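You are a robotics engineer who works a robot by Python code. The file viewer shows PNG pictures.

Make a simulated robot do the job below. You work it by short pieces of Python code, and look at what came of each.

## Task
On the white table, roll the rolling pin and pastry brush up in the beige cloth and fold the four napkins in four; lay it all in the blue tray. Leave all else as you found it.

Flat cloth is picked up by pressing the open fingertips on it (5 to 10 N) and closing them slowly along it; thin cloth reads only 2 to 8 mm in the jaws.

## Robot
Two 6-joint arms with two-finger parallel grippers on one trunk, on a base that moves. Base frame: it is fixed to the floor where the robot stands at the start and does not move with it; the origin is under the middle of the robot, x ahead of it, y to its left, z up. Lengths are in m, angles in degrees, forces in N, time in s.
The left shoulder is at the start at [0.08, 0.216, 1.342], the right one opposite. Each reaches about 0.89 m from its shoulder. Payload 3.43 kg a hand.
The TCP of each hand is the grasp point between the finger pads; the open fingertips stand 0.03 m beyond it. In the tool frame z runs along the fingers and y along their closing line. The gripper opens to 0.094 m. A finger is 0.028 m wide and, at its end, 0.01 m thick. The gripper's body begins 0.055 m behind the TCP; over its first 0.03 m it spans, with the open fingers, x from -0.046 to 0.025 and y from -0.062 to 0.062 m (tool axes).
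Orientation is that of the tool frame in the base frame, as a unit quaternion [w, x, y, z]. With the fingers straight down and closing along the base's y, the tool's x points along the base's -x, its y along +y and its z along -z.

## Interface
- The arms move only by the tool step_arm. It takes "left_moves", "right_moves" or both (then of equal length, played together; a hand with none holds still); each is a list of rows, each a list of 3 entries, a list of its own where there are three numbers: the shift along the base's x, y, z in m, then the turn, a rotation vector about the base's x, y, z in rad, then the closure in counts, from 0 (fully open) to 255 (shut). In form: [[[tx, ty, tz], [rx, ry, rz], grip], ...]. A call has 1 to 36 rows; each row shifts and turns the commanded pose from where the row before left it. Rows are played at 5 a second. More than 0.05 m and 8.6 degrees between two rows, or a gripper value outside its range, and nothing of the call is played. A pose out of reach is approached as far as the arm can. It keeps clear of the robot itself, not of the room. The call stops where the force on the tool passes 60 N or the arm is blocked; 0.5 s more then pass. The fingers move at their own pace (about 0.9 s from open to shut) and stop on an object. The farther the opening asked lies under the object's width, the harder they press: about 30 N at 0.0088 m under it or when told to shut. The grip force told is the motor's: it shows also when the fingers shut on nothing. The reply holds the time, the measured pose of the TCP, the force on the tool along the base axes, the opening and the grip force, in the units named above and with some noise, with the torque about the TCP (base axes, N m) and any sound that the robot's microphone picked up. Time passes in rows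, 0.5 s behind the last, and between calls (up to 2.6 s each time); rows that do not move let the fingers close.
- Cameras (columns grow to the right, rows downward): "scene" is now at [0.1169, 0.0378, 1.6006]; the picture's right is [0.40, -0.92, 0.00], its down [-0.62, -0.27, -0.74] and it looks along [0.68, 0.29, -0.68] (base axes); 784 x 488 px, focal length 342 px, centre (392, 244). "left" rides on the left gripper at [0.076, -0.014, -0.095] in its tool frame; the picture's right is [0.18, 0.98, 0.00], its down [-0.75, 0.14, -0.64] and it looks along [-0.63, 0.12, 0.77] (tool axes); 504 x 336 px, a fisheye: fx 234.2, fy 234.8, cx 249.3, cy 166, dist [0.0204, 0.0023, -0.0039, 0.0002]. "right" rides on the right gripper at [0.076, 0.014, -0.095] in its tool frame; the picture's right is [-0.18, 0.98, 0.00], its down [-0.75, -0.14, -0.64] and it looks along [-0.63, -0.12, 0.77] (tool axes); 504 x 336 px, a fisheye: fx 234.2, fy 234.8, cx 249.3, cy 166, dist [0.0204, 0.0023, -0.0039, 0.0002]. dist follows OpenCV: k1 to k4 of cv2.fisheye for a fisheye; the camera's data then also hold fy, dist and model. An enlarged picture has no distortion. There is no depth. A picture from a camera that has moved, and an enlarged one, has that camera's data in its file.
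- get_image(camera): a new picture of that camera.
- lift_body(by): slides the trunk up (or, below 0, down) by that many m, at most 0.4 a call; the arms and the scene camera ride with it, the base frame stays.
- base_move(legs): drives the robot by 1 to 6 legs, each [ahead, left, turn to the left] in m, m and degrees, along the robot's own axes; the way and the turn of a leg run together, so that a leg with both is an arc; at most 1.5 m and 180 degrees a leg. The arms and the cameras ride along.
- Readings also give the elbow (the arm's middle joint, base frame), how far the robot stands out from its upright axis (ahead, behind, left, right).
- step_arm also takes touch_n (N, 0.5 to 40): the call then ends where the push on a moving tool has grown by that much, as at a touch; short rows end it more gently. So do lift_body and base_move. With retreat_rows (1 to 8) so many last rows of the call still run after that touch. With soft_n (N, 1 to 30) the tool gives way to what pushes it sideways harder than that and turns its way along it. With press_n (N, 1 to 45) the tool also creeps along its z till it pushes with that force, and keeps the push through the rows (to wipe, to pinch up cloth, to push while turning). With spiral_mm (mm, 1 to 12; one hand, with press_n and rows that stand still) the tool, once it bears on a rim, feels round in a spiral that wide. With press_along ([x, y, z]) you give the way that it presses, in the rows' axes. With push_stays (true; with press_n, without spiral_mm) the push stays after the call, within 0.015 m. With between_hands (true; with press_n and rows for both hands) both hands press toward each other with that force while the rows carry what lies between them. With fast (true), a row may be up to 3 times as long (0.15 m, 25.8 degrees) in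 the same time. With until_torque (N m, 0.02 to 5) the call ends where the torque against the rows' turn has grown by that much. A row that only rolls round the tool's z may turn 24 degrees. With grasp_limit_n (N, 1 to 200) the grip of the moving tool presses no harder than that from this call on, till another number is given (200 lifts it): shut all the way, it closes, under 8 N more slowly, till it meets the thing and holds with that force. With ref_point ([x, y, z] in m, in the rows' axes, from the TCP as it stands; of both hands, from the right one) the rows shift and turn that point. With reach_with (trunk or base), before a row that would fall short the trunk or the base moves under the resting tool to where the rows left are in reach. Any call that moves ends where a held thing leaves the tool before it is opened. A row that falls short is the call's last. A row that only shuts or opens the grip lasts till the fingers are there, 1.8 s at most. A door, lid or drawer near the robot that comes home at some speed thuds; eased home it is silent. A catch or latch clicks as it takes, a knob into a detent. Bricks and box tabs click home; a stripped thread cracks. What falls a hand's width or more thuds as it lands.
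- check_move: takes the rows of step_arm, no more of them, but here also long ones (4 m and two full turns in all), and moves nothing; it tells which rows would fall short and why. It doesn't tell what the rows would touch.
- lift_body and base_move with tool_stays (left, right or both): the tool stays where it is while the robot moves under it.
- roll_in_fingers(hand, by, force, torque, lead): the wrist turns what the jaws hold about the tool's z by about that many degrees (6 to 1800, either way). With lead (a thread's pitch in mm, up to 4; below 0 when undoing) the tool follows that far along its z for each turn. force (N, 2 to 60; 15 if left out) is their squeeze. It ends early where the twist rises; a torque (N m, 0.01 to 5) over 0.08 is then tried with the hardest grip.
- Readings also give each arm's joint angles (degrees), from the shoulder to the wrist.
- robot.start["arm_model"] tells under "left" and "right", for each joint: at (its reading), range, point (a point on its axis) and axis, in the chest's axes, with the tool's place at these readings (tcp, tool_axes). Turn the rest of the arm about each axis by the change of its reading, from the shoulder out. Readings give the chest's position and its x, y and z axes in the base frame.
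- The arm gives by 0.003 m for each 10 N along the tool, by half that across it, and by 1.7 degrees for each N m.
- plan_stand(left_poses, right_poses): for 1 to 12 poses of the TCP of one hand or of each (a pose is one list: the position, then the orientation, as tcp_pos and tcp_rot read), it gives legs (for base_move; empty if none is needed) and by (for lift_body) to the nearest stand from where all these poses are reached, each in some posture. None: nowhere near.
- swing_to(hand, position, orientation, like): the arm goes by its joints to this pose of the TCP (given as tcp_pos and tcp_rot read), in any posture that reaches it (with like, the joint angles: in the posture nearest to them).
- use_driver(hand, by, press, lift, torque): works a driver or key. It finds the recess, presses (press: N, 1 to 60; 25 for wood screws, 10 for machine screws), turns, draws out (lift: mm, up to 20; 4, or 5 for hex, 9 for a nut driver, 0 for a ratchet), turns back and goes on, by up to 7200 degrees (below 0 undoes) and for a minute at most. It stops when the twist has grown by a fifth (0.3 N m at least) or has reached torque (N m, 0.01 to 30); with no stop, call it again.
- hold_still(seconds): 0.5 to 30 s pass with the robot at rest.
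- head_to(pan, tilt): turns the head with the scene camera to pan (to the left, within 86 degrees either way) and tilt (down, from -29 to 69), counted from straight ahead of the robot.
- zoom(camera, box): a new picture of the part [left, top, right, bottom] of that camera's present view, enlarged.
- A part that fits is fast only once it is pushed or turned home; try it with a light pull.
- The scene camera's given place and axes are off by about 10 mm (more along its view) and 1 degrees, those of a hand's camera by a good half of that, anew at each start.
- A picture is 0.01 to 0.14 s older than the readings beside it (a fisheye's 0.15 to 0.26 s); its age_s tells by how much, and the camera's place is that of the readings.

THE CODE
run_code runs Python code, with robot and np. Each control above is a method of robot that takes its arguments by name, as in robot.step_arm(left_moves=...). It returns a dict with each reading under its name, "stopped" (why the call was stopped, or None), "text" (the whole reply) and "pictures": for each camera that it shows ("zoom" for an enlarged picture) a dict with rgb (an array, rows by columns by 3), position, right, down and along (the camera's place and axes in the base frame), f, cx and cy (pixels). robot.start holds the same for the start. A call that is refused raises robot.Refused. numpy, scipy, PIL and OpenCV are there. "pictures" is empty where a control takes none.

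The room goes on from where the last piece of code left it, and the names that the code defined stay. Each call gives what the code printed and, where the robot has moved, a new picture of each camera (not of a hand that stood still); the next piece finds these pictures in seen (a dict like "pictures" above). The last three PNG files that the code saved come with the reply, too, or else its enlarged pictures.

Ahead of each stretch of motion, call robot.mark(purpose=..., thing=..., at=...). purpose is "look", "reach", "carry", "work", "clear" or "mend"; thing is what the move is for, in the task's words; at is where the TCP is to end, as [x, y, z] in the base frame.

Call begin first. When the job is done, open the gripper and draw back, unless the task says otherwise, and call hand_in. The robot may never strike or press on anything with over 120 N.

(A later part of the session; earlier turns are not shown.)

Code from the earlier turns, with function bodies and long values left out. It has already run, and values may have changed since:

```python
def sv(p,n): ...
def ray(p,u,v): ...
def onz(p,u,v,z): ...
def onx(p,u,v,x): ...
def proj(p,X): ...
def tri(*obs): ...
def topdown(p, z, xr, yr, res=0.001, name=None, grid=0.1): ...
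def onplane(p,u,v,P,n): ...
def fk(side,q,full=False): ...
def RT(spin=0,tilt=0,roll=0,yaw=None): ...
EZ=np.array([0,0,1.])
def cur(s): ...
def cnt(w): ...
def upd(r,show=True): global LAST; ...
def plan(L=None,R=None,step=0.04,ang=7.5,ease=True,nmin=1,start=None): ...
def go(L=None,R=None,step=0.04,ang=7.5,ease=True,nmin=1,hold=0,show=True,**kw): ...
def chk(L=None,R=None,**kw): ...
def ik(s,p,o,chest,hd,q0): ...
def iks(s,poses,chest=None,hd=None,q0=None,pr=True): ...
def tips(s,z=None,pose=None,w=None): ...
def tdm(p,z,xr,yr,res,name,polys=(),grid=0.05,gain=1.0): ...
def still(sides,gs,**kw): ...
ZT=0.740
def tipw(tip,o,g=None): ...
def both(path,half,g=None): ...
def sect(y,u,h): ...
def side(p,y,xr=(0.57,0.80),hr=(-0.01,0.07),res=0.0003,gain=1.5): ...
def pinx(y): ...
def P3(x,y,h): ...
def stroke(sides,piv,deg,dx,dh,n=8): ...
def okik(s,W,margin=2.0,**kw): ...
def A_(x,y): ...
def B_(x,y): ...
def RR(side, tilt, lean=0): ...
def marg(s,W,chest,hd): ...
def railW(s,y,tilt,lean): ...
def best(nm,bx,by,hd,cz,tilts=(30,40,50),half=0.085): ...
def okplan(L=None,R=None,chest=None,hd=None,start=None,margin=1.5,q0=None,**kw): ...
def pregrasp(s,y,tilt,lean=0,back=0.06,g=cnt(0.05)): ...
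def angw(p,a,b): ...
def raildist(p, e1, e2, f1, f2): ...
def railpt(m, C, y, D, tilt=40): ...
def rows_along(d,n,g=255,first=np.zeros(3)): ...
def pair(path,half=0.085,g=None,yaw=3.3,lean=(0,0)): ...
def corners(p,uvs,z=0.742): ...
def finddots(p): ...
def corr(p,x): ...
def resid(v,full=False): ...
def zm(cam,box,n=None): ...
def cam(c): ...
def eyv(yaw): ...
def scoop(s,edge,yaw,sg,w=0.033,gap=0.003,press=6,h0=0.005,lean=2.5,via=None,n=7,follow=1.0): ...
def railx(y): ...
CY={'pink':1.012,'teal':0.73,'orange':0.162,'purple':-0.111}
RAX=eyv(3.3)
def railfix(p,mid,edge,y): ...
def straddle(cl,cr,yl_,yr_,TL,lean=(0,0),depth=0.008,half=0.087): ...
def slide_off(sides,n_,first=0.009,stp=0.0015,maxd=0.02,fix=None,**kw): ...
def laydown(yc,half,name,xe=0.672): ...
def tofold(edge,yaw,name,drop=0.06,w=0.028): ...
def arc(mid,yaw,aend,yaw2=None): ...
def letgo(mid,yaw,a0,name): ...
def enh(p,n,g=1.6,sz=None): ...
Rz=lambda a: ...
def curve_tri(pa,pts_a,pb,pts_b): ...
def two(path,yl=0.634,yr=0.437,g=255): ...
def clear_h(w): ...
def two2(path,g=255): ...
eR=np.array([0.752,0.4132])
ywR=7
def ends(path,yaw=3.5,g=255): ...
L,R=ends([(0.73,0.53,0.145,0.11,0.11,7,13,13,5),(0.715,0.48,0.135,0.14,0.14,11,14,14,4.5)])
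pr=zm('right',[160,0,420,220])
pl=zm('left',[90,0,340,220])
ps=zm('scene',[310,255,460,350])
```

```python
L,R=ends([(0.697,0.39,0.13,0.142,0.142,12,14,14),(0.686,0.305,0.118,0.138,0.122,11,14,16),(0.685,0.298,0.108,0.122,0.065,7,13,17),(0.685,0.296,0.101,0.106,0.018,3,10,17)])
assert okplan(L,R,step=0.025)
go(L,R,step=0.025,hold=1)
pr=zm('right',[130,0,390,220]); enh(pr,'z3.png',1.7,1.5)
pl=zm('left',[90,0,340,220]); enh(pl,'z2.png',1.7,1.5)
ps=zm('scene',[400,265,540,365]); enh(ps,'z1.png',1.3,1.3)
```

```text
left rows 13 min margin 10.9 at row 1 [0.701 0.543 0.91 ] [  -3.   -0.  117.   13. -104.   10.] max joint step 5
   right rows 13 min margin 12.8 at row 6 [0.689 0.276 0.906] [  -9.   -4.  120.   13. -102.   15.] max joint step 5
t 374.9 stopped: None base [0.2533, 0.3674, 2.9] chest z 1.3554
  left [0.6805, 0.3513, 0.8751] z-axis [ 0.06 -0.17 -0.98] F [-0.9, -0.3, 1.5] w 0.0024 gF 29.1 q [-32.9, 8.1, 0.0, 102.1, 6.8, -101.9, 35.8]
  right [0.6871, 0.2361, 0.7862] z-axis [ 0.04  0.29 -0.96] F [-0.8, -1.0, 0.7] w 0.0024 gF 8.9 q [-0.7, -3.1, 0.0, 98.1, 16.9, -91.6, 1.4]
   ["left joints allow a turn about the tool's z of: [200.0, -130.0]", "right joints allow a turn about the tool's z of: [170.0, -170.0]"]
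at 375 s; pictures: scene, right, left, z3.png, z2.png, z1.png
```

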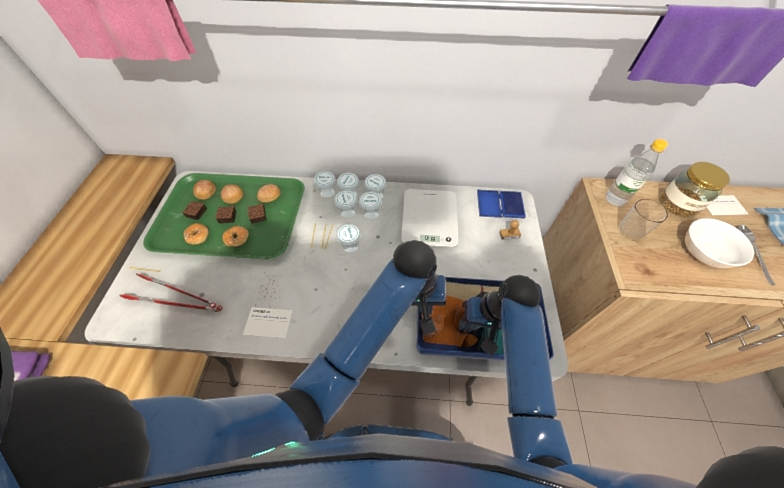

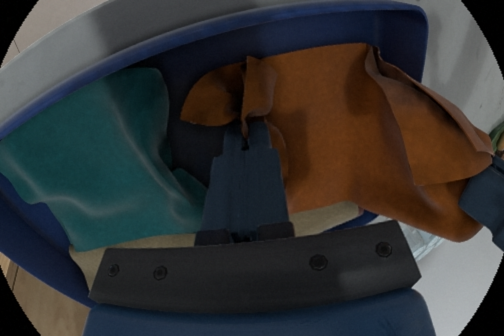

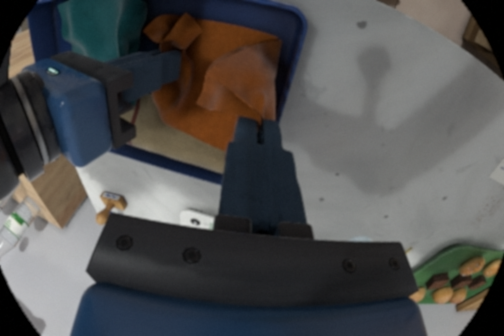

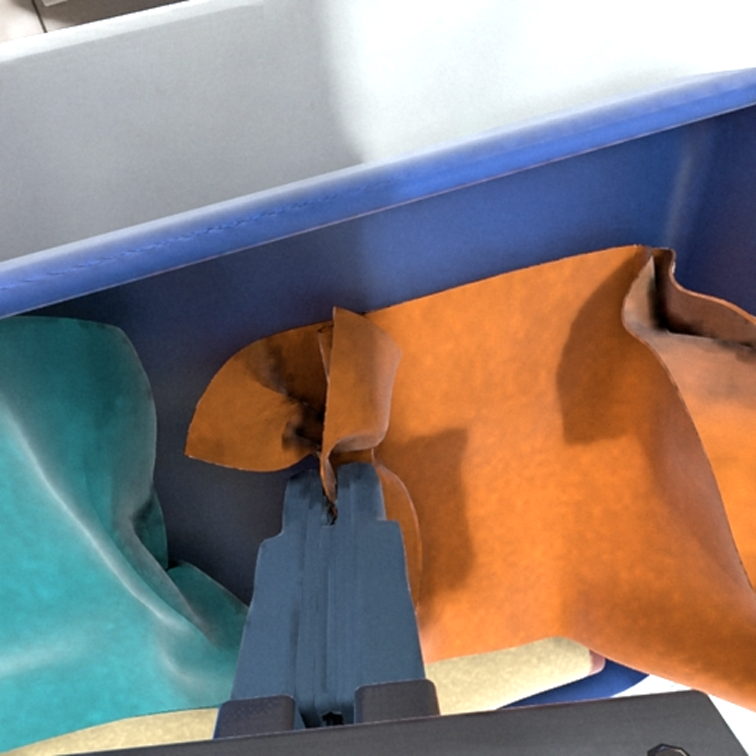

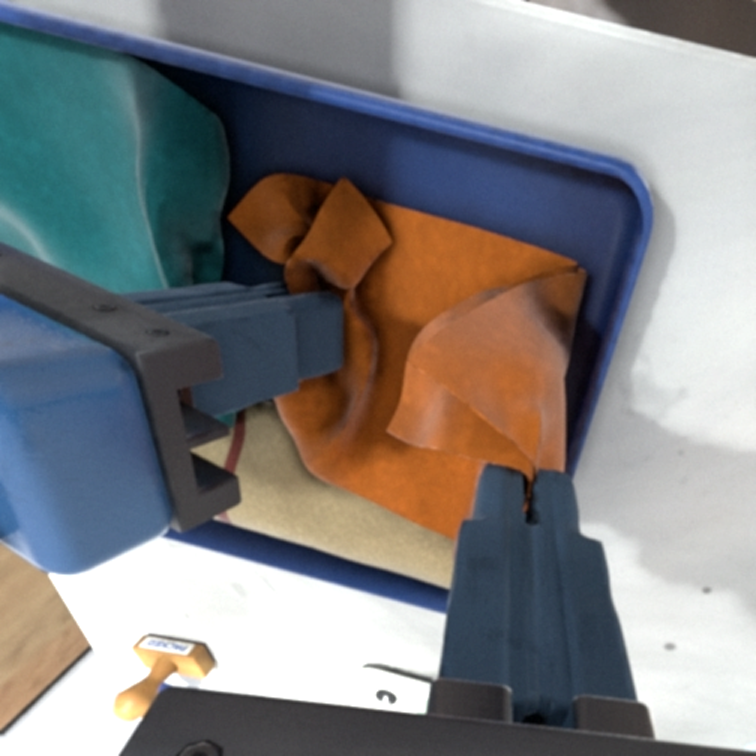

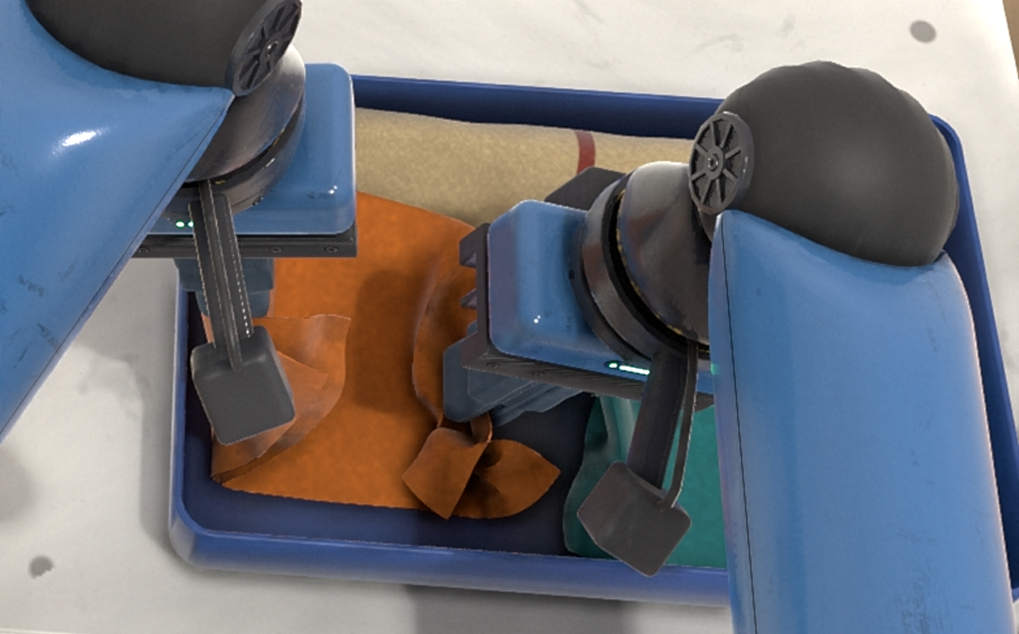

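```python
for nm,o in [('cornerL1',[(ps,349/1.3,318/1.3),(pl,388/1.5,430/1.5)]),('cornerL2',[(ps,328/1.3,372/1.3),(pl,410/1.5,365/1.5)]),
 ('nearbottom',[(ps,213/1.3,478/1.3),(pl,583/1.5,270/1.5),(pr,655/1.5,250/1.5)]),
 ('R low corner',[(ps,560/1.3,470/1.3),(pl,230/1.5,218/1.5),(pr,187/1.5,455/1.5)]),
 ('R top corner',[(ps,447/1.3,518/1.3),(pl,345/1.5,177/1.5),(pr,335/1.5,307/1.5)]),
 ]:
    X,e=tri(*o); print(nm,X.round(4),e.round(4))
print(onz(pl,305/1.5,470/1.5,0.755),onz(pl,278/1.5,402/1.5,0.755),onz(pl,455/1.5,538/1.5,0.76),onz(pl,385/1.5,203/1.5,0.746))
sl=cam('left'); sr=cam('right')
pr2=zm('right',[330,20,504,260]); enh(pr2,'z3.png',1.7,1.6)
```

```text
cornerL1 [0.6823 0.301  0.829 ] [0.0007 0.0007]
cornerL2 [0.6575 0.3079 0.8358] [0.0004 0.0004]
nearbottom [0.6415 0.3423 0.7499] [0.0005 0.0005 0.0001]
R low corner [0.6612 0.2086 0.7559] [0.0009 0.0004 0.0007]
R top corner [0.6371 0.2517 0.7523] [0.0011 0.0007 0.0005]
[0.7669 0.2347 0.755 ] [0.7326 0.2224 0.755 ] [0.7757 0.3198 0.76  ] [0.6422 0.2652 0.746 ]
at 375 s; pictures: z3.png
```

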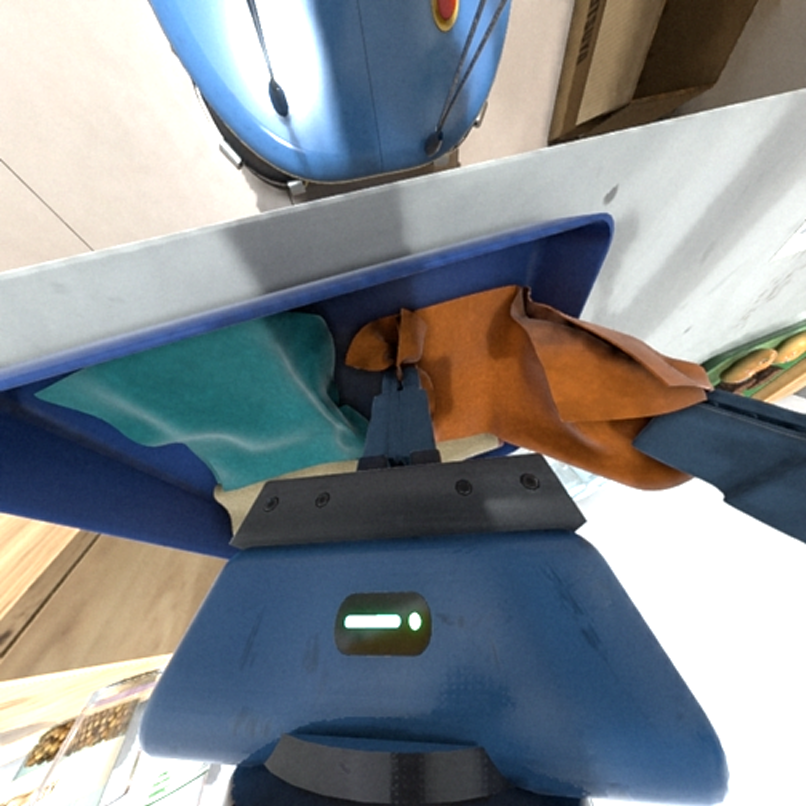

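```python
R=[tipw(P3(0.688,0.238,0.021),RT(0,3,19,yaw=3.5),255),tipw(P3(0.688,0.230,0.018),RT(0,3,20,yaw=3.5),255)]
go(R=R,step=0.006,show=False)
robot.mark(purpose='clear',thing='orange napkin: its right end',at=[0.68,0.10,0.90])
g=cnt(0.014); still(['right'],[g])
R=[tipw(P3(0.689,0.218,0.022),RT(0,3,12,yaw=3.5),g),tipw(P3(0.689,0.204,0.027),RT(0,3,6,yaw=3.5),g)]
go(R=R,step=0.01,show=False)
R=[tipw(P3(0.687,0.19,0.07),RT(0,8,10),g),tipw(P3(0.68,0.10,0.125),RT(0,16,22),g)]
assert okplan(None,R); go(R=R)
pr=zm('right',[200,0,440,200]); enh(pr,'z3.png',1.7,1.5)
pl=zm('left',[90,0,340,220]); enh(pl,'z2.png',1.7,1.5)
ps=zm('scene',[400,265,540,365]); enh(ps,'z1.png',1.3,1.3)
```

```text
t 376.8 stopped: None base [0.2533, 0.3674, 2.9] chest z 1.3554
  left [0.6805, 0.3513, 0.8751] z-axis [ 0.06 -0.17 -0.98] F [-1.1, -0.2, 1.4] w 0.0024 gF 30.1 q [-32.9, 8.1, 0.0, 102.1, 6.8, -101.9, 35.8]
  right [0.6873, 0.2198, 0.786] z-axis [ 0.03  0.35 -0.94] F [-1.4, -1.6, 0.6] w 0.0143 gF 0.1 q [4.0, -2.9, 0.0, 97.1, 20.5, -92.7, -2.9]
   ["right joints allow a turn about the tool's z of: [170.0, -170.0]"]
   right rows 5 min margin 8.8 at row 5 [0.672 0.089 0.892] [  30.   -5.  117.   28. -106.  -18.] max joint step 10
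t 379.6 stopped: None base [0.2533, 0.3674, 2.9] chest z 1.3554
  left [0.6805, 0.3512, 0.8751] z-axis [ 0.06 -0.17 -0.98] F [-1.0, -0.5, 1.4] w 0.0024 gF 30.2 q [-32.9, 8.1, 0.0, 102.1, 6.8, -101.9, 35.8]
  right [0.6716, 0.0886, 0.8922] z-axis [ 0.26  0.37 -0.89] F [-0.4, -1.3, 0.8] w 0.0143 gF 0.0 q [30.4, -5.7, 0.0, 117.5, 28.1, -106.0, -18.2]
   ["right joints allow a turn about the tool's z of: [190.0, -150.0]"]
at 380 s; pictures: scene, right, z3.png, z2.png, z1.png
```

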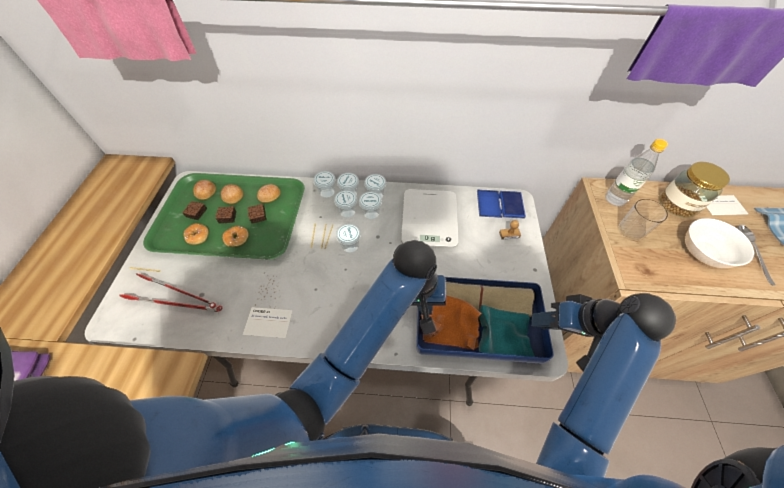

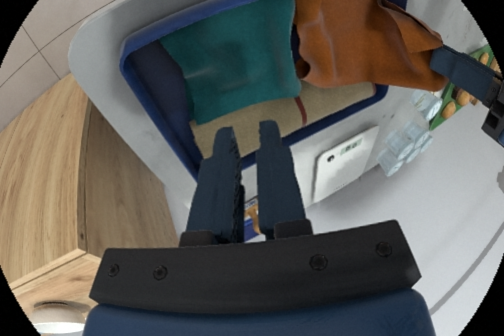

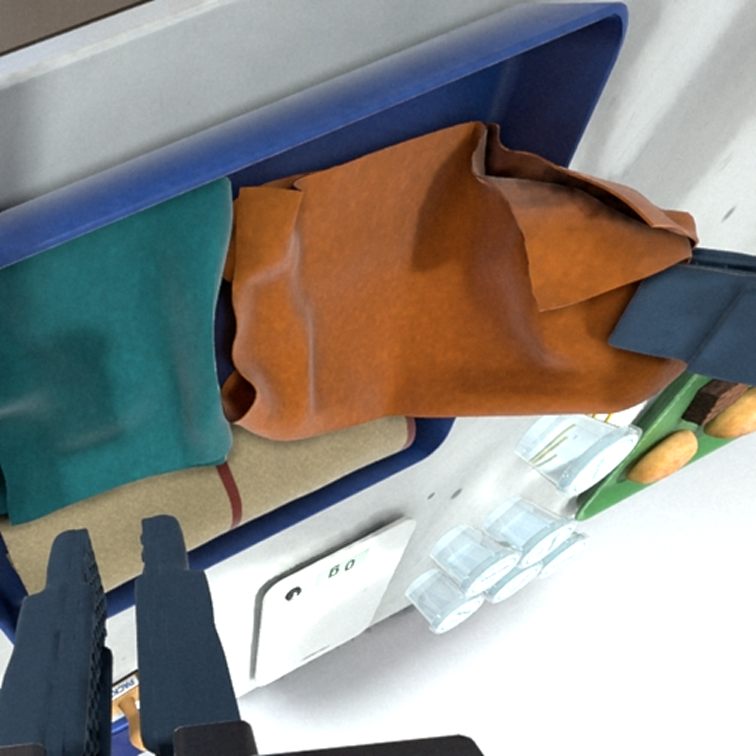

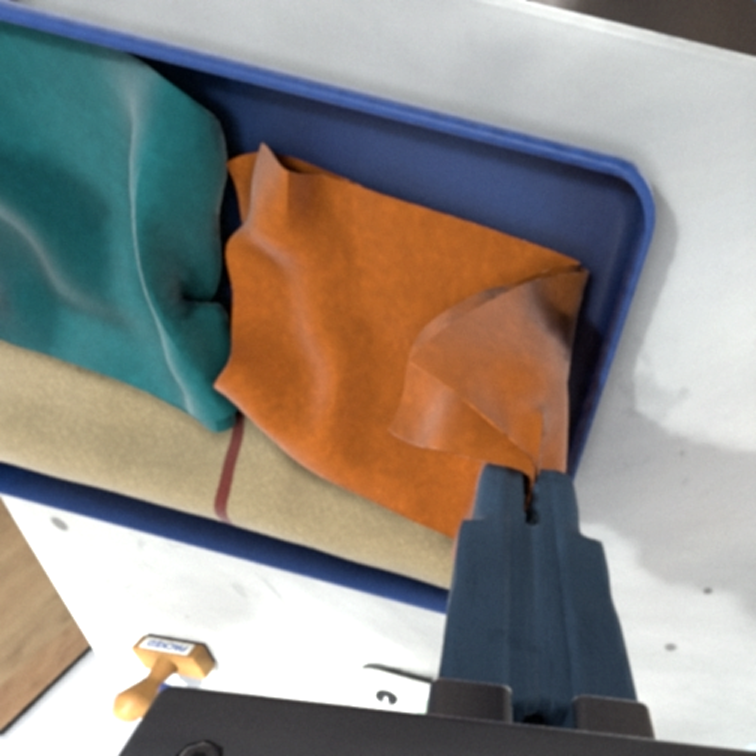

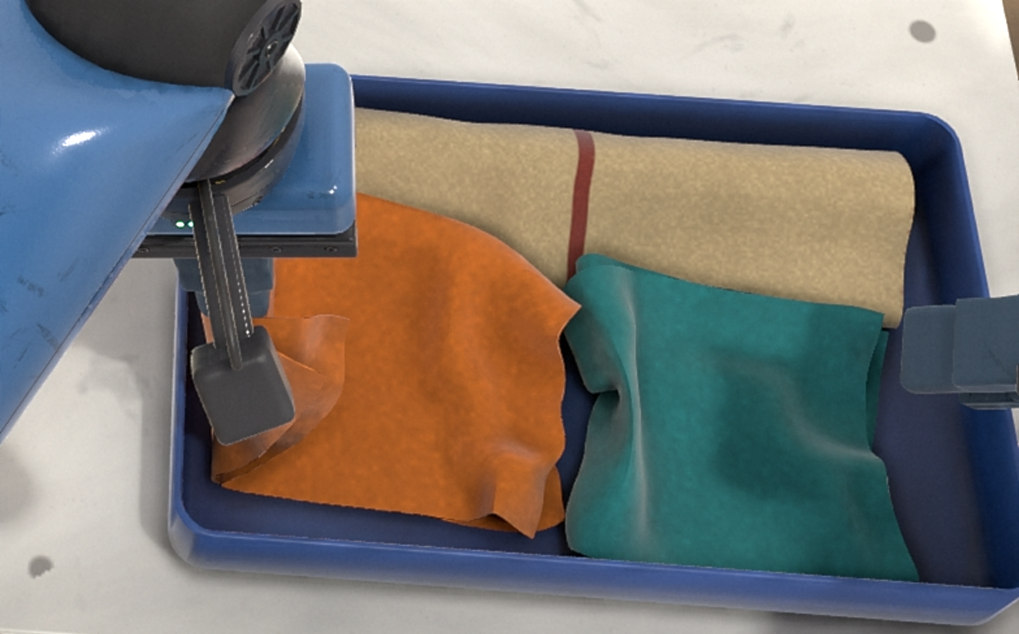

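```python
robot.mark(purpose='work',thing='orange napkin: second fold, in the tray',at=[0.689,0.235,0.79])
L=[tipw(P3(0.678,0.33,0.103),RT(-22,0,-6,yaw=3.5),255),tipw(P3(0.674,0.285,0.087),RT(-38,-4,0,yaw=3.5),255)]
assert okplan(L,None,step=0.025)
go(L=L,step=0.025,hold=1)
pr=zm('right',[260,0,460,200]); enh(pr,'z3.png',1.7,1.5)
pl=zm('left',[130,0,370,220]); enh(pl,'z2.png',1.7,1.5)
ps=zm('scene',[400,265,540,365]); enh(ps,'z1.png',1.3,1.3)
```

```text
left rows 7 min margin 8.6 at row 5 [0.677 0.318 0.869] [ -38.   15.   93.    4. -106.   11.] max joint step 6
t 381.5 stopped: None base [0.2533, 0.3674, 2.9] chest z 1.3554
  left [0.6762, 0.285, 0.8576] z-axis [-0.07 -0.   -1.  ] F [-0.3, 1.7, 0.8] w 0.0024 gF 30.1 q [-42.0, 19.9, 0.0, 83.0, 2.8, -106.0, 5.4]
  right [0.6719, 0.089, 0.892] z-axis [ 0.26  0.37 -0.89] F [-0.1, -1.4, 1.0] w 0.0143 gF 0.1 q [30.3, -5.6, 0.0, 117.4, 27.9, -105.9, -18.1]
   ["left joints allow a turn about the tool's z of: [170.0, -160.0]"]
at 382 s; pictures: scene, left, z3.png, z2.png, z1.png
```

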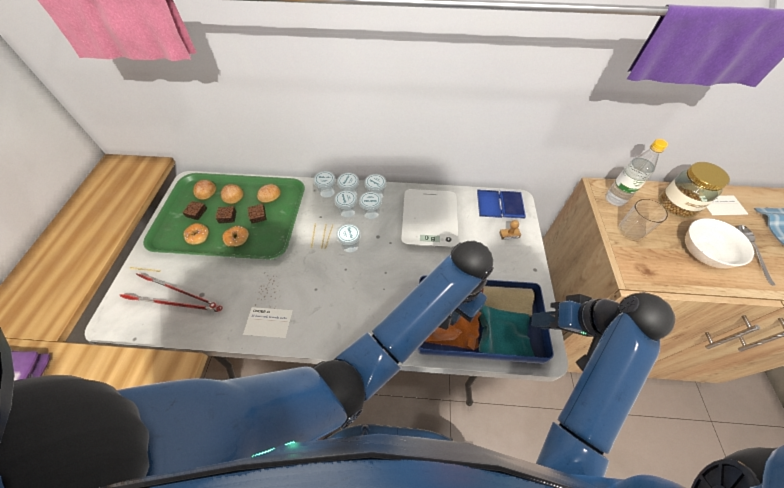

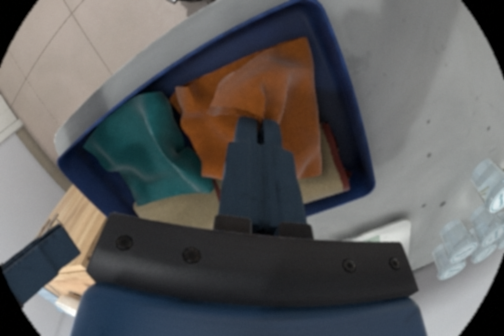

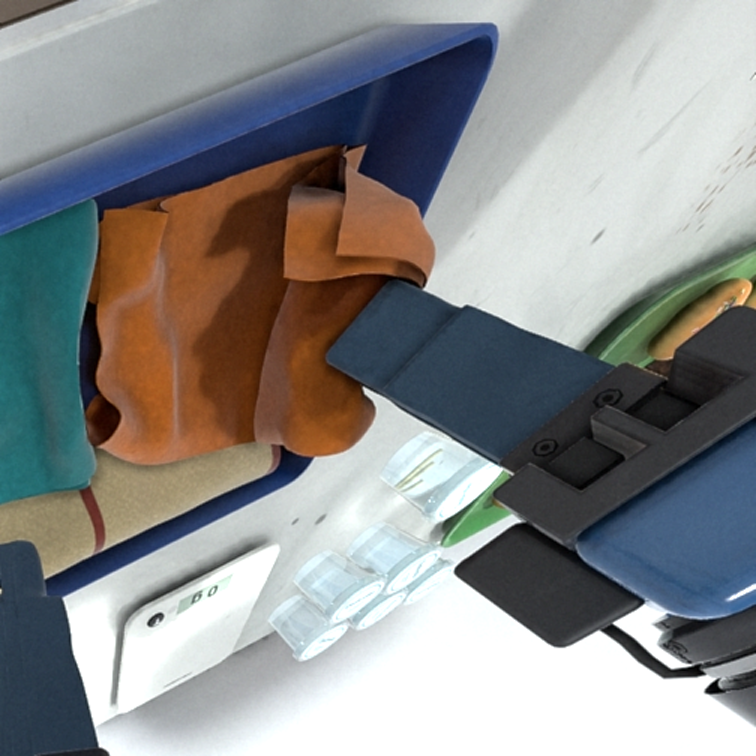

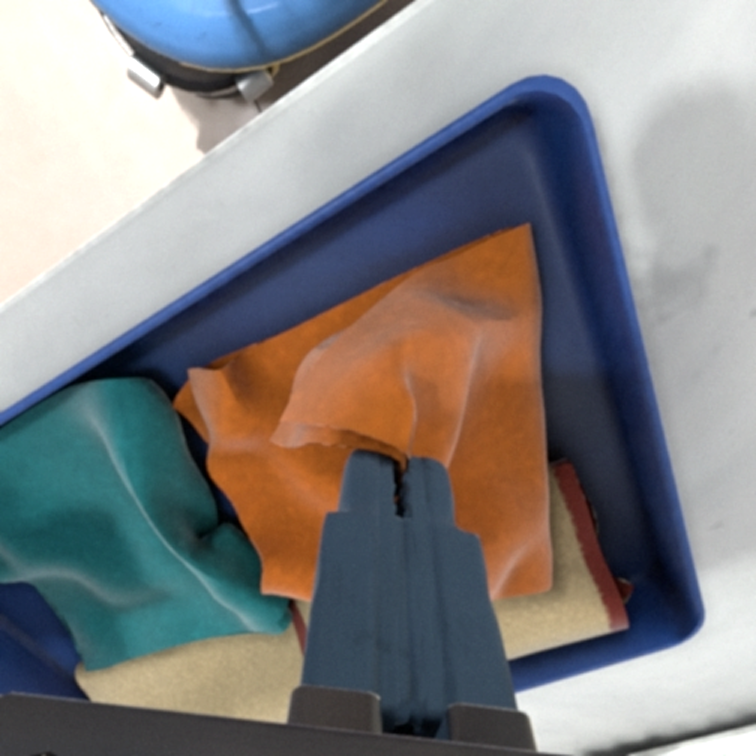

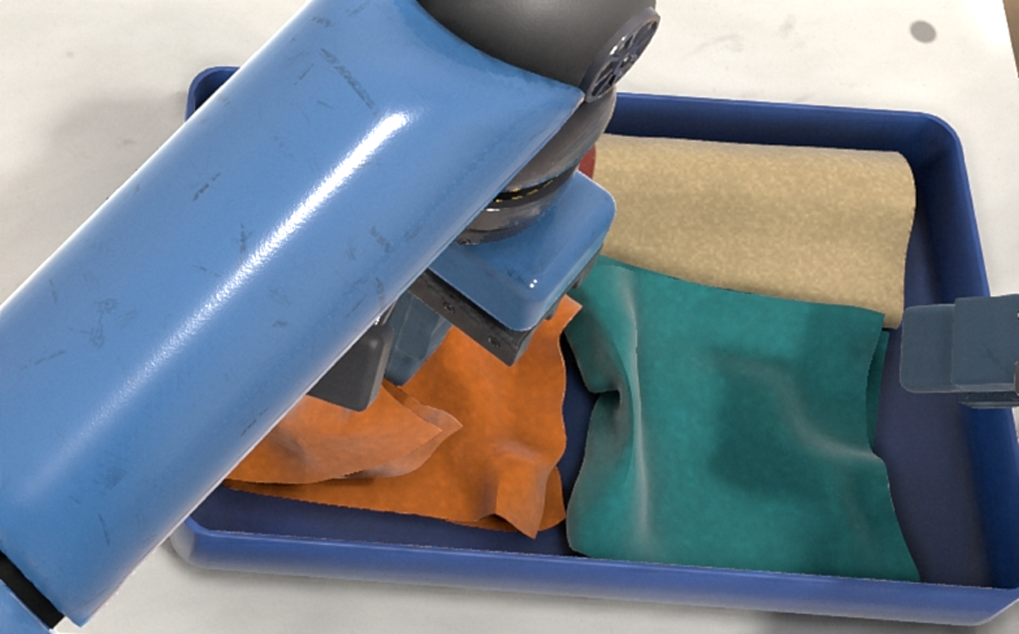

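```python
for nm,o in [('L1',[(ps,462/1.3,425/1.3),(pr,284/1.5,279/1.5),(pl,272/1.5,442/1.5)]),('L2',[(ps,443/1.3,430/1.3),(pr,337/1.5,255/1.5)]),
 ('edge kink',[(ps,407/1.3,474/1.3),(pr,292/1.5,186/1.5)]),('nearbottom',[(pl,529/1.5,226/1.5),(pr,362/1.5,147/1.5)]),
 ('R top',[(ps,533/1.3,537/1.3),(pl,188/1.5,368/1.5),(pr,105/1.5,210/1.5)]),('R far',[(ps,581/1.3,305/1.3),(pl,262/1.5,592/1.5)]),('fold far',[(pl,551/1.5,588/1.5),(pr,256/1.5,442/1.5)])]:
    X,e=tri(*o); print(nm,X.round(4),e.round(4))
```

```text
L1 [0.6549 0.2559 0.8083] [0.0012 0.0003 0.0012]
L2 [0.6467 0.2637 0.8202] [0.0001 0.0001]
edge kink [0.6374 0.2717 0.7869] [0.0027 0.0027]
nearbottom [0.6417 0.3441 0.7542] [0.0007 0.0007]
R top [0.6363 0.2172 0.7464] [0.0007 0.0005 0.0003]
R far [0.7244 0.2029 0.7719] [0.0002 0.0002]
fold far [0.763  0.3164 0.7777] [0.0006 0.0006]
at 382 s; pictures: none, as the robot has not moved
```

```python
L=[tipw(P3(0.672,0.257,0.068),RT(-34,-3,7,yaw=3.5),255),tipw(P3(0.674,0.24,0.047),RT(-26,-1,13,yaw=3.5),255),tipw(P3(0.687,0.236,0.025),RT(-13,0,18,yaw=3.5),255)]
assert okplan(L,None,step=0.015)
go(L=L,step=0.015,hold=1)
pr=zm('right',[260,0,460,200]); enh(pr,'z3.png',1.7,1.5)
pl=zm('left',[150,0,390,220]); enh(pl,'z2.png',1.7,1.5)
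ps=zm('scene',[400,265,540,365]); enh(ps,'z1.png',1.3,1.3)
```

```text
left rows 8 min margin 9.4 at row 1 [0.675 0.279 0.855] [ -43.   21.   81.    2. -106.    7.] max joint step 10
t 383.5 stopped: None base [0.2533, 0.3674, 2.9] chest z 1.3554
  left [0.6879, 0.2269, 0.7931] z-axis [-0.02  0.31 -0.95] F [-1.0, 0.0, 0.7] w 0.0021 gF 30.1 q [-51.7, 40.4, 0.0, 35.2, -11.0, -90.0, 41.0]
  right [0.6721, 0.0886, 0.8918] z-axis [ 0.26  0.37 -0.89] F [-0.1, -2.0, 1.2] w 0.0143 gF 0.0 q [30.3, -5.6, 0.0, 117.4, 27.9, -105.9, -18.1]
   ["left joints allow a turn about the tool's z of: [210.0, -130.0]"]
at 384 s; pictures: scene, left, z3.png, z2.png, z1.png
```

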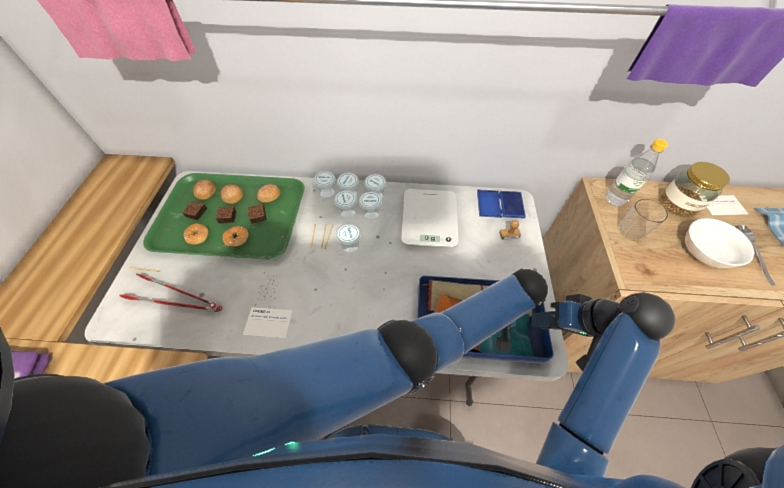

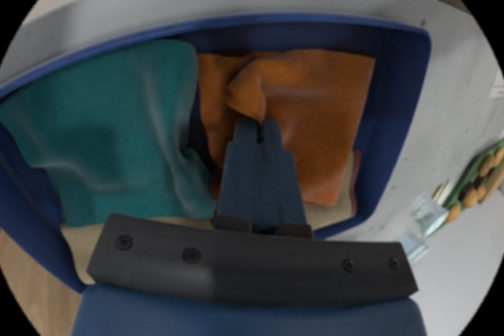

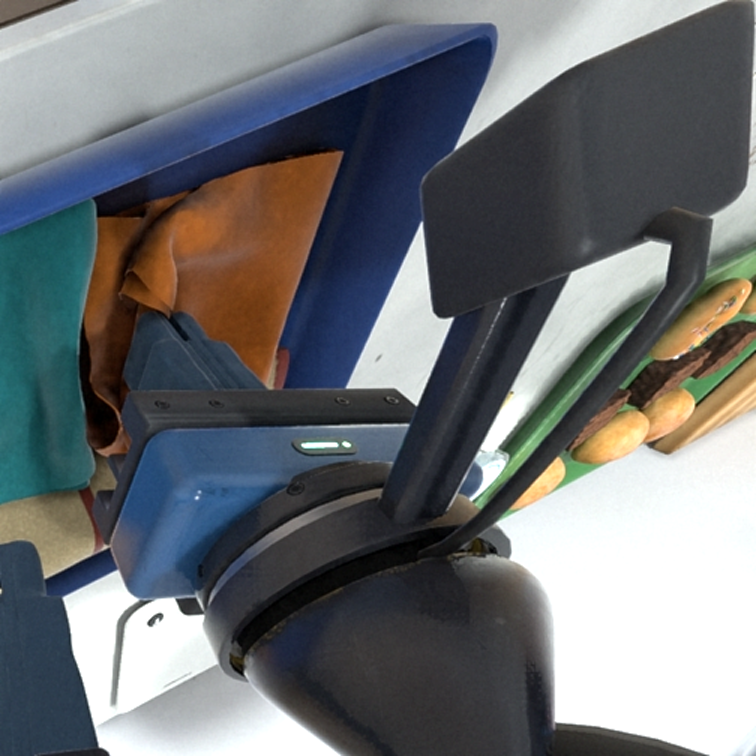

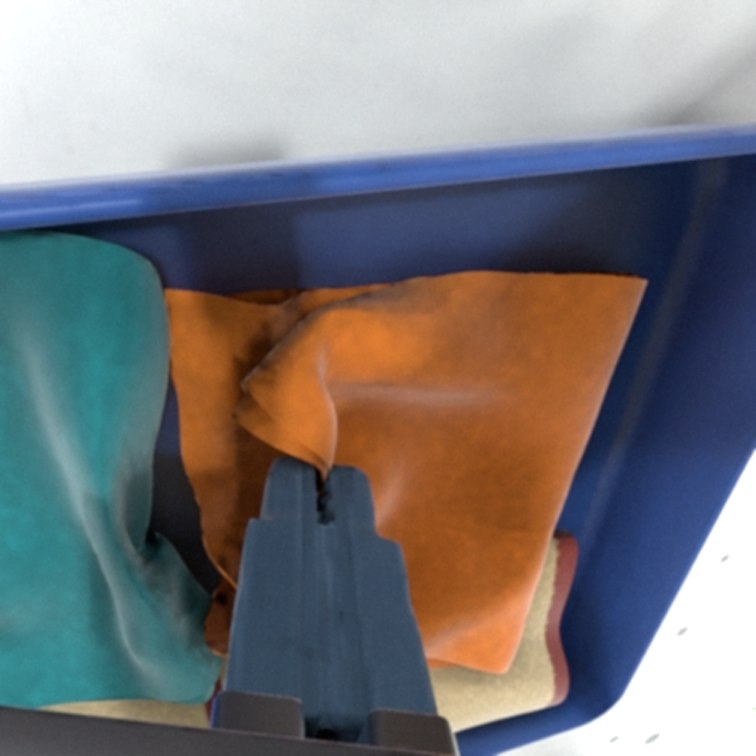

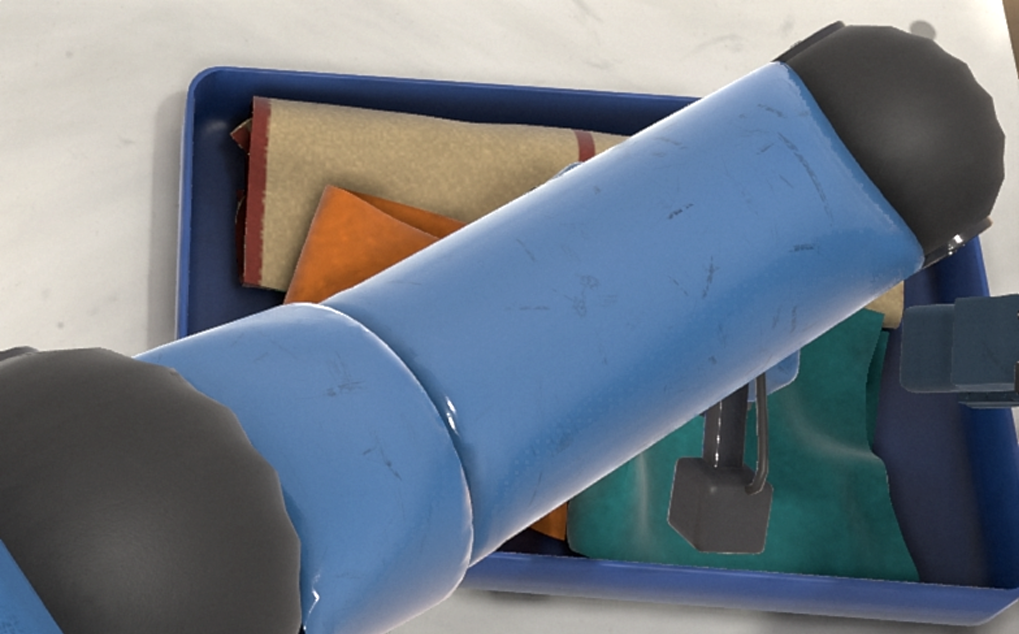

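```python
go(L=[tipw(P3(0.690,0.232,0.021),RT(-10,0,19,yaw=3.5),255)],step=0.006,show=False)
robot.mark(purpose='clear',thing='orange napkin',at=[0.70,0.50,0.93])
g=cnt(0.014); still(['left'],[g])
L=[tipw(P3(0.684,0.219,0.021),RT(-10,0,12,yaw=3.5),g),tipw(P3(0.674,0.205,0.026),RT(-10,0,6,yaw=3.5),g)]
L2=[tipw(P3(0.675,0.21,0.07),RT(-12,3,2),g),tipw(P3(0.69,0.34,0.125),RT(-30,12,0),g),tipw(P3(0.72,0.50,0.17),RT(-60,22,0),cnt(0.03))]
assert okplan(L+L2,None)
go(L=L,step=0.01,show=False); go(L=L2)
pr=zm('right',[200,0,440,200]); enh(pr,'z3.png',1.7,1.5)
ps=zm('scene',[405,265,565,375]); enh(ps,'z1.png',1.3,1.4)
```

```text
t 385.2 stopped: None base [0.2533, 0.3674, 2.9] chest z 1.3554
  left [0.6897, 0.2223, 0.7893] z-axis [-0.02  0.32 -0.95] F [-0.4, 1.1, -0.3] w 0.0143 gF 0.2 q [-52.0, 44.6, 0.0, 26.0, -11.4, -86.0, 44.7]
  right [0.672, 0.0888, 0.8919] z-axis [ 0.26  0.37 -0.89] F [0.0, -2.0, 1.2] w 0.0143 gF 0.1 q [30.3, -5.6, 0.0, 117.4, 27.9, -105.9, -18.1]
   ["left joints allow a turn about the tool's z of: [210.0, -120.0]"]
   left rows 12 min margin 10.7 at row 8 [0.687 0.371 0.904] [ -38.    7.  108.   -9. -104.   -1.] max joint step 15
t 389.0 stopped: None base [0.2533, 0.3674, 2.9] chest z 1.3554
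  left [0.7087, 0.4998, 0.9373] z-axis [ 0.38  0.02 -0.92] F [-0.4, -1.1, -1.1] w 0.0283 gF 0.0 q [-19.1, -0.8, 0.0, 122.4, -7.2, -100.3, -43.1]
  right [0.6719, 0.0888, 0.8919] z-axis [ 0.26  0.37 -0.89] F [-0.1, -2.0, 2.1] w 0.0143 gF 0.0 q [30.3, -5.6, 0.0, 117.4, 27.9, -105.9, -18.1]
   ["left joints allow a turn about the tool's z of: [120.0, -210.0]"]
at 389 s; pictures: scene, left, z3.png, z1.png
```

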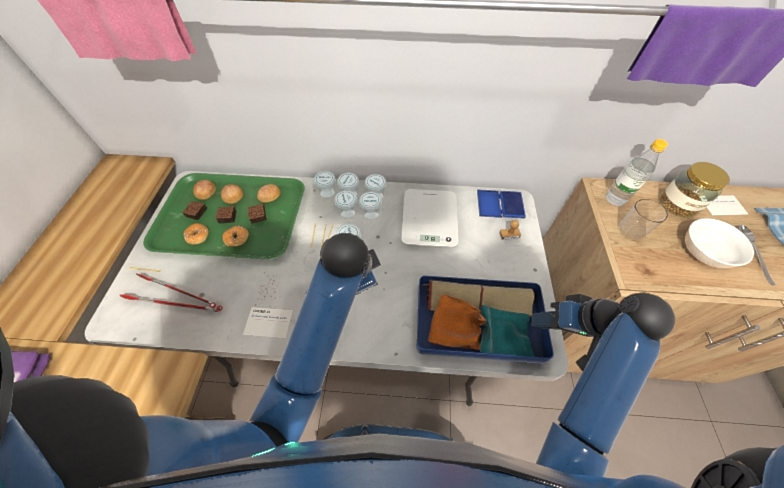

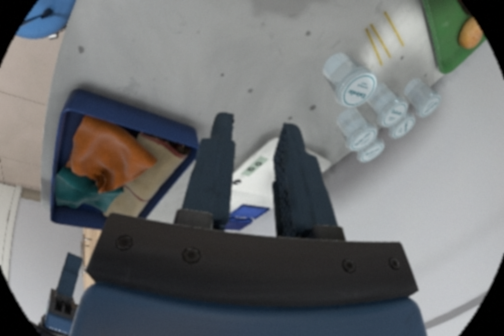

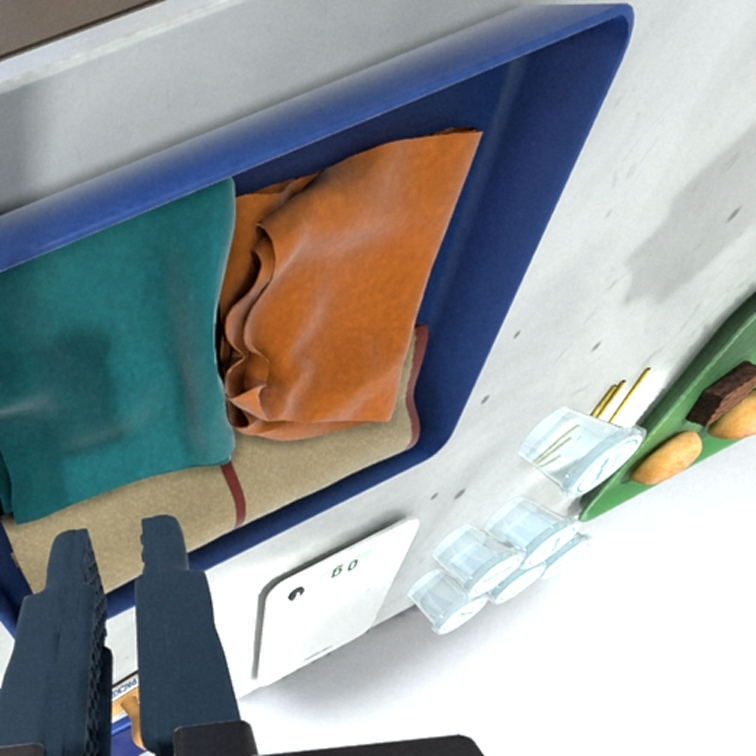

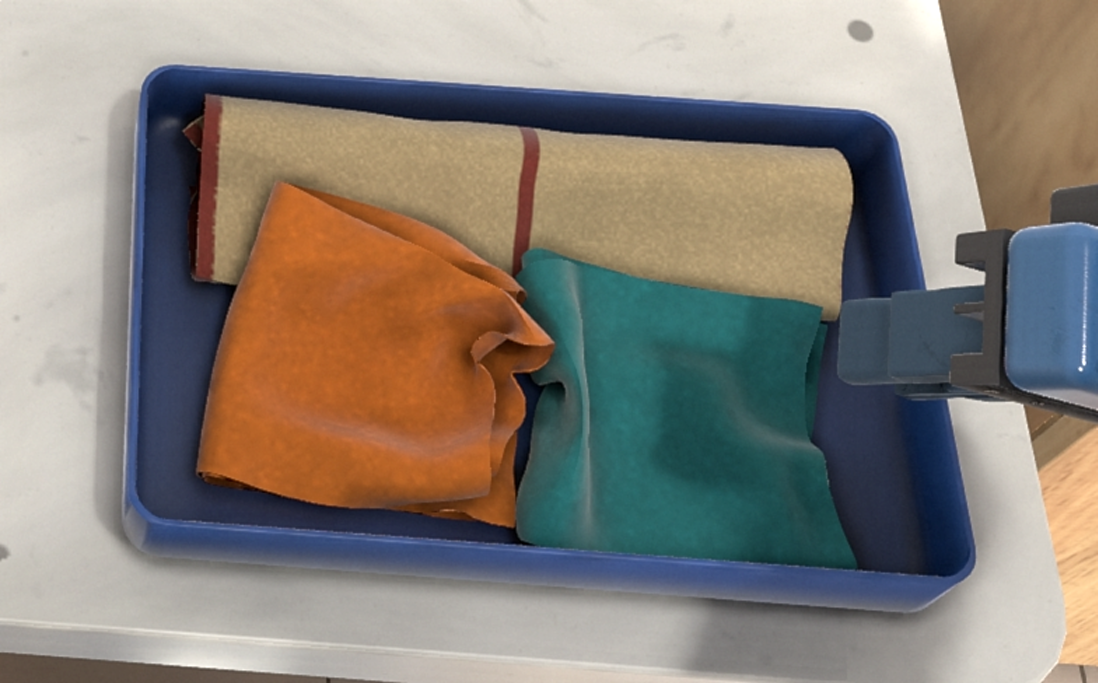

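```python
print(RAX,CY)
p=cam('scene')
# bottle and jar on the cabinet
print(tri((p,660,143),(p,660,143))[0] if False else '', onz(p,612,205,0.87), onz(p,660,143,1.08), onz(p,708,170,0.98))
r=robot.plan_stand(left_poses=[list(pregrasp('left',-0.026,44,-10,back=-0.015)[0])+list(np.roll(RR('left',44,-10).as_quat(),1))],right_poses=[list(pregrasp('right',-0.196,44,0,back=-0.015)[0])+list(np.roll(RR('right',44,0).as_quat(),1))]); print(r['text'])
for by_ in (0.10,0.13,0.16):
  for TL,ln in [(42,0),(44,-10),(46,-15)]:
    ch=[0.28,by_,1.48]; print(by_,TL,ln)
    iks('left',[pregrasp('left',-0.026,TL,ln,back=0.05),pregrasp('left',-0.026,TL,ln,back=-0.016),tipw([railx(-0.026)-0.035,-0.026,1.372],RR('left',TL+4,ln))],chest=ch,hd=2.9)
    iks('right',[pregrasp('right',-0.196,TL,0,back=-0.016)],chest=ch,hd=2.9)
```

```text
[-0.0576  0.9983  0.    ] {'pink': 1.012, 'teal': 0.73, 'orange': 0.163, 'purple': -0.111}
 [ 1.0486 -0.1352  0.87  ] [ 1.0518 -0.1319  1.08  ] [ 1.0962 -0.3217  0.98  ]
legs: [[0.075, -0.375, 0.0]]
by: 0.1
0.1 42 0
  left [ 1.012 -0.029  1.391] [-37.  70.  55. -24. -89. -60.] ok
  left [ 1.056 -0.027  1.342] [-35.  75.  35. -24. -75. -56.] ok
  left [ 1.009 -0.027  1.393] [-38.  67.  60. -26. -88. -61.] ok
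  right [ 1.066 -0.197  1.342] [ 12.  54.  81.   9. -94. -99.] ok
0.1 44 -10
  left [ 1.01  -0.024  1.389] [-34.  64.  66. -14. -88. -64.] ok
  left [ 1.055 -0.021  1.342] [-32.  67.  51. -13. -75. -63.] ok
  left [ 1.008 -0.022  1.392] [-35.  62.  70. -16. -86. -65.] ok
  right [ 1.065 -0.197  1.342] [ 12.  53.  83.   9. -92. -99.] ok
0.1 46 -15
  left [ 1.008 -0.022  1.387] [-33.  61.  72.  -9. -86. -67.] ok
  left [ 1.055 -0.019  1.341] [-30.  63.  57.  -8. -73. -67.] ok
  left [ 1.008 -0.02   1.391] [-33.  59.  75. -11. -83. -67.] ok
  right [ 1.065 -0.197  1.342] [ 13.  51.  84.   9. -90. -99.] ok
0.13 42 0
  left [ 1.012 -0.029  1.391] [-39.  74.  46. -25. -86. -56.] ok
  left [ 1.056 -0.027  1.342] [-37.  85.  12. -27. -64. -49.] FAIL 0.017
  left [ 1.009 -0.027  1.393] [-40.  71.  52. -28. -85. -57.] ok
  right [ 1.066 -0.197  1.342] [  15.   55.   79.   10.  -93. -101.] ok
0.13 44 -10
  left [ 1.01  -0.024  1.389] [-37.  67.  60. -16. -85. -62.] ok
  left [ 1.055 -0.021  1.342] [-34.  71.  42. -15. -71. -60.] ok
  left [ 1.008 -0.022  1.392] [-37.  64.  65. -18. -83. -62.] ok
  right [ 1.065 -0.197  1.342] [  15.   53.   81.   11.  -91. -101.] ok
0.13 46 -15
  left [ 1.008 -0.022  1.387] [-35.  63.  66. -11. -83. -64.] ok
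  left [ 1.055 -0.019  1.341] [-33.  67.  50. -10. -70. -64.] ok
  left [ 1.008 -0.02   1.391] [-36.  61.  70. -13. -81. -65.] ok
  right [ 1.065 -0.197  1.342] [  16.   52.   82.   11.  -90. -101.] ok
0.16 42 0
  left [ 1.012 -0.029  1.391] [-41.  80.  32. -27. -80. -51.] ok
  left [ 1.056 -0.027  1.342] [-38.  85.  12. -27. -60. -47.] FAIL 0.103
  left [ 1.009 -0.027  1.393] [-42.  75.  42. -29. -81. -53.] ok
  right [ 1.066 -0.197  1.342] [  18.   56.   77.   12.  -92. -104.] ok
0.16 44 -10
  left [ 1.01  -0.024  1.389] [-39.  70.  52. -18. -81. -59.] ok
  left [ 1.055 -0.021  1.342] [-36.  77.  29. -17. -64. -56.] ok
  left [ 1.008 -0.022  1.392] [-39.  67.  57. -20. -80. -59.] ok
  right [ 1.065 -0.197  1.342] [  18.   54.   79.   13.  -91. -104.] ok
0.16 46 -15
  left [ 1.008 -0.022  1.387] [-38.  66.  60. -13. -80. -62.] ok
  left [ 1.055 -0.019  1.341] [-35.  71.  41. -12. -65. -61.] ok
  left [ 1.008 -0.02   1.391] [-38.  64.  63. -15. -78. -62.] ok
  right [ 1.065 -0.197  1.342] [  19.   53.   80.   14.  -89. -104.] ok
at 389 s; pictures: scene
```

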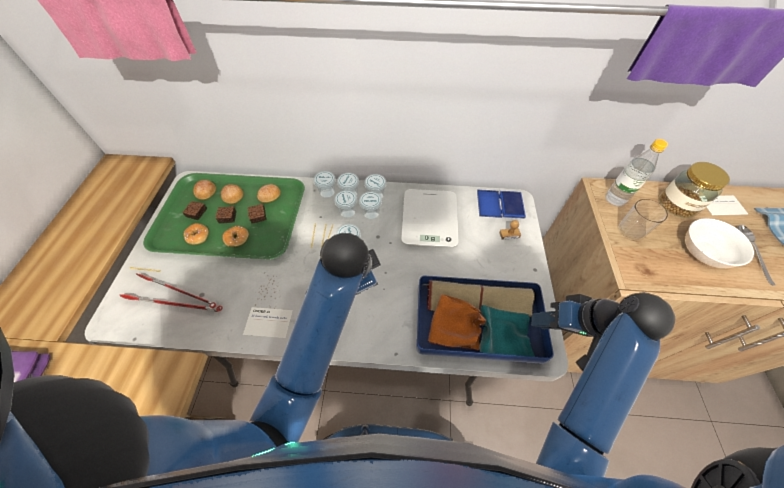

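```python
g=cnt(0.04); TL=43; lean=(-6,0)
robot.mark(purpose='reach',thing='purple napkin on the rail',at=[1.056,-0.026,1.342])
upd(robot.lift_body(by=0.125),False)
L=[tipw([0.79,0.37,1.14],RR('left',32,-3),g),tipw([0.885,0.241,1.27],RR('left',44,-6),g)]
R=[tipw([0.78,0.085,1.12],RT(50,28,10),g),tipw([0.895,0.071,1.27],RR('right',44,0),g)]
assert okplan(L,R)
go(L,R,show=False)
upd(robot.base_move(legs=[[0.013,-0.268,0]]))
p=cam('scene'); sv(p,'scene.png')
```

```text
left rows 16 min margin 10.7 at row 8 [0.769 0.379 1.158] [ -34.   17.  116.  -15. -104.  -62.] max joint step 4
   right rows 16 min margin 4.9 at row 10 [0.787 0.078 1.174] [  20.   13.  126.   17. -110.  -66.] max joint step 6
t 397.3 stopped: None base [0.2789, 0.1032, 3.1] chest z 1.4797
  left [0.8896, -0.0168, 1.2925] z-axis [ 0.69 -0.07 -0.72] F [-1.0, -0.7, -1.4] w 0.0413 gF 0.1 q [-42.3, 42.1, 0.0, 94.0, -23.2, -96.7, -60.8]
  right [0.9001, -0.1902, 1.2933] z-axis [ 0.69  0.04 -0.72] F [0.1, -1.1, 0.3] w 0.0385 gF 0.1 q [16.3, 29.6, 0.0, 120.8, 12.2, -107.5, -98.5]
at 397 s; pictures: scene, right, left, scene.png
```

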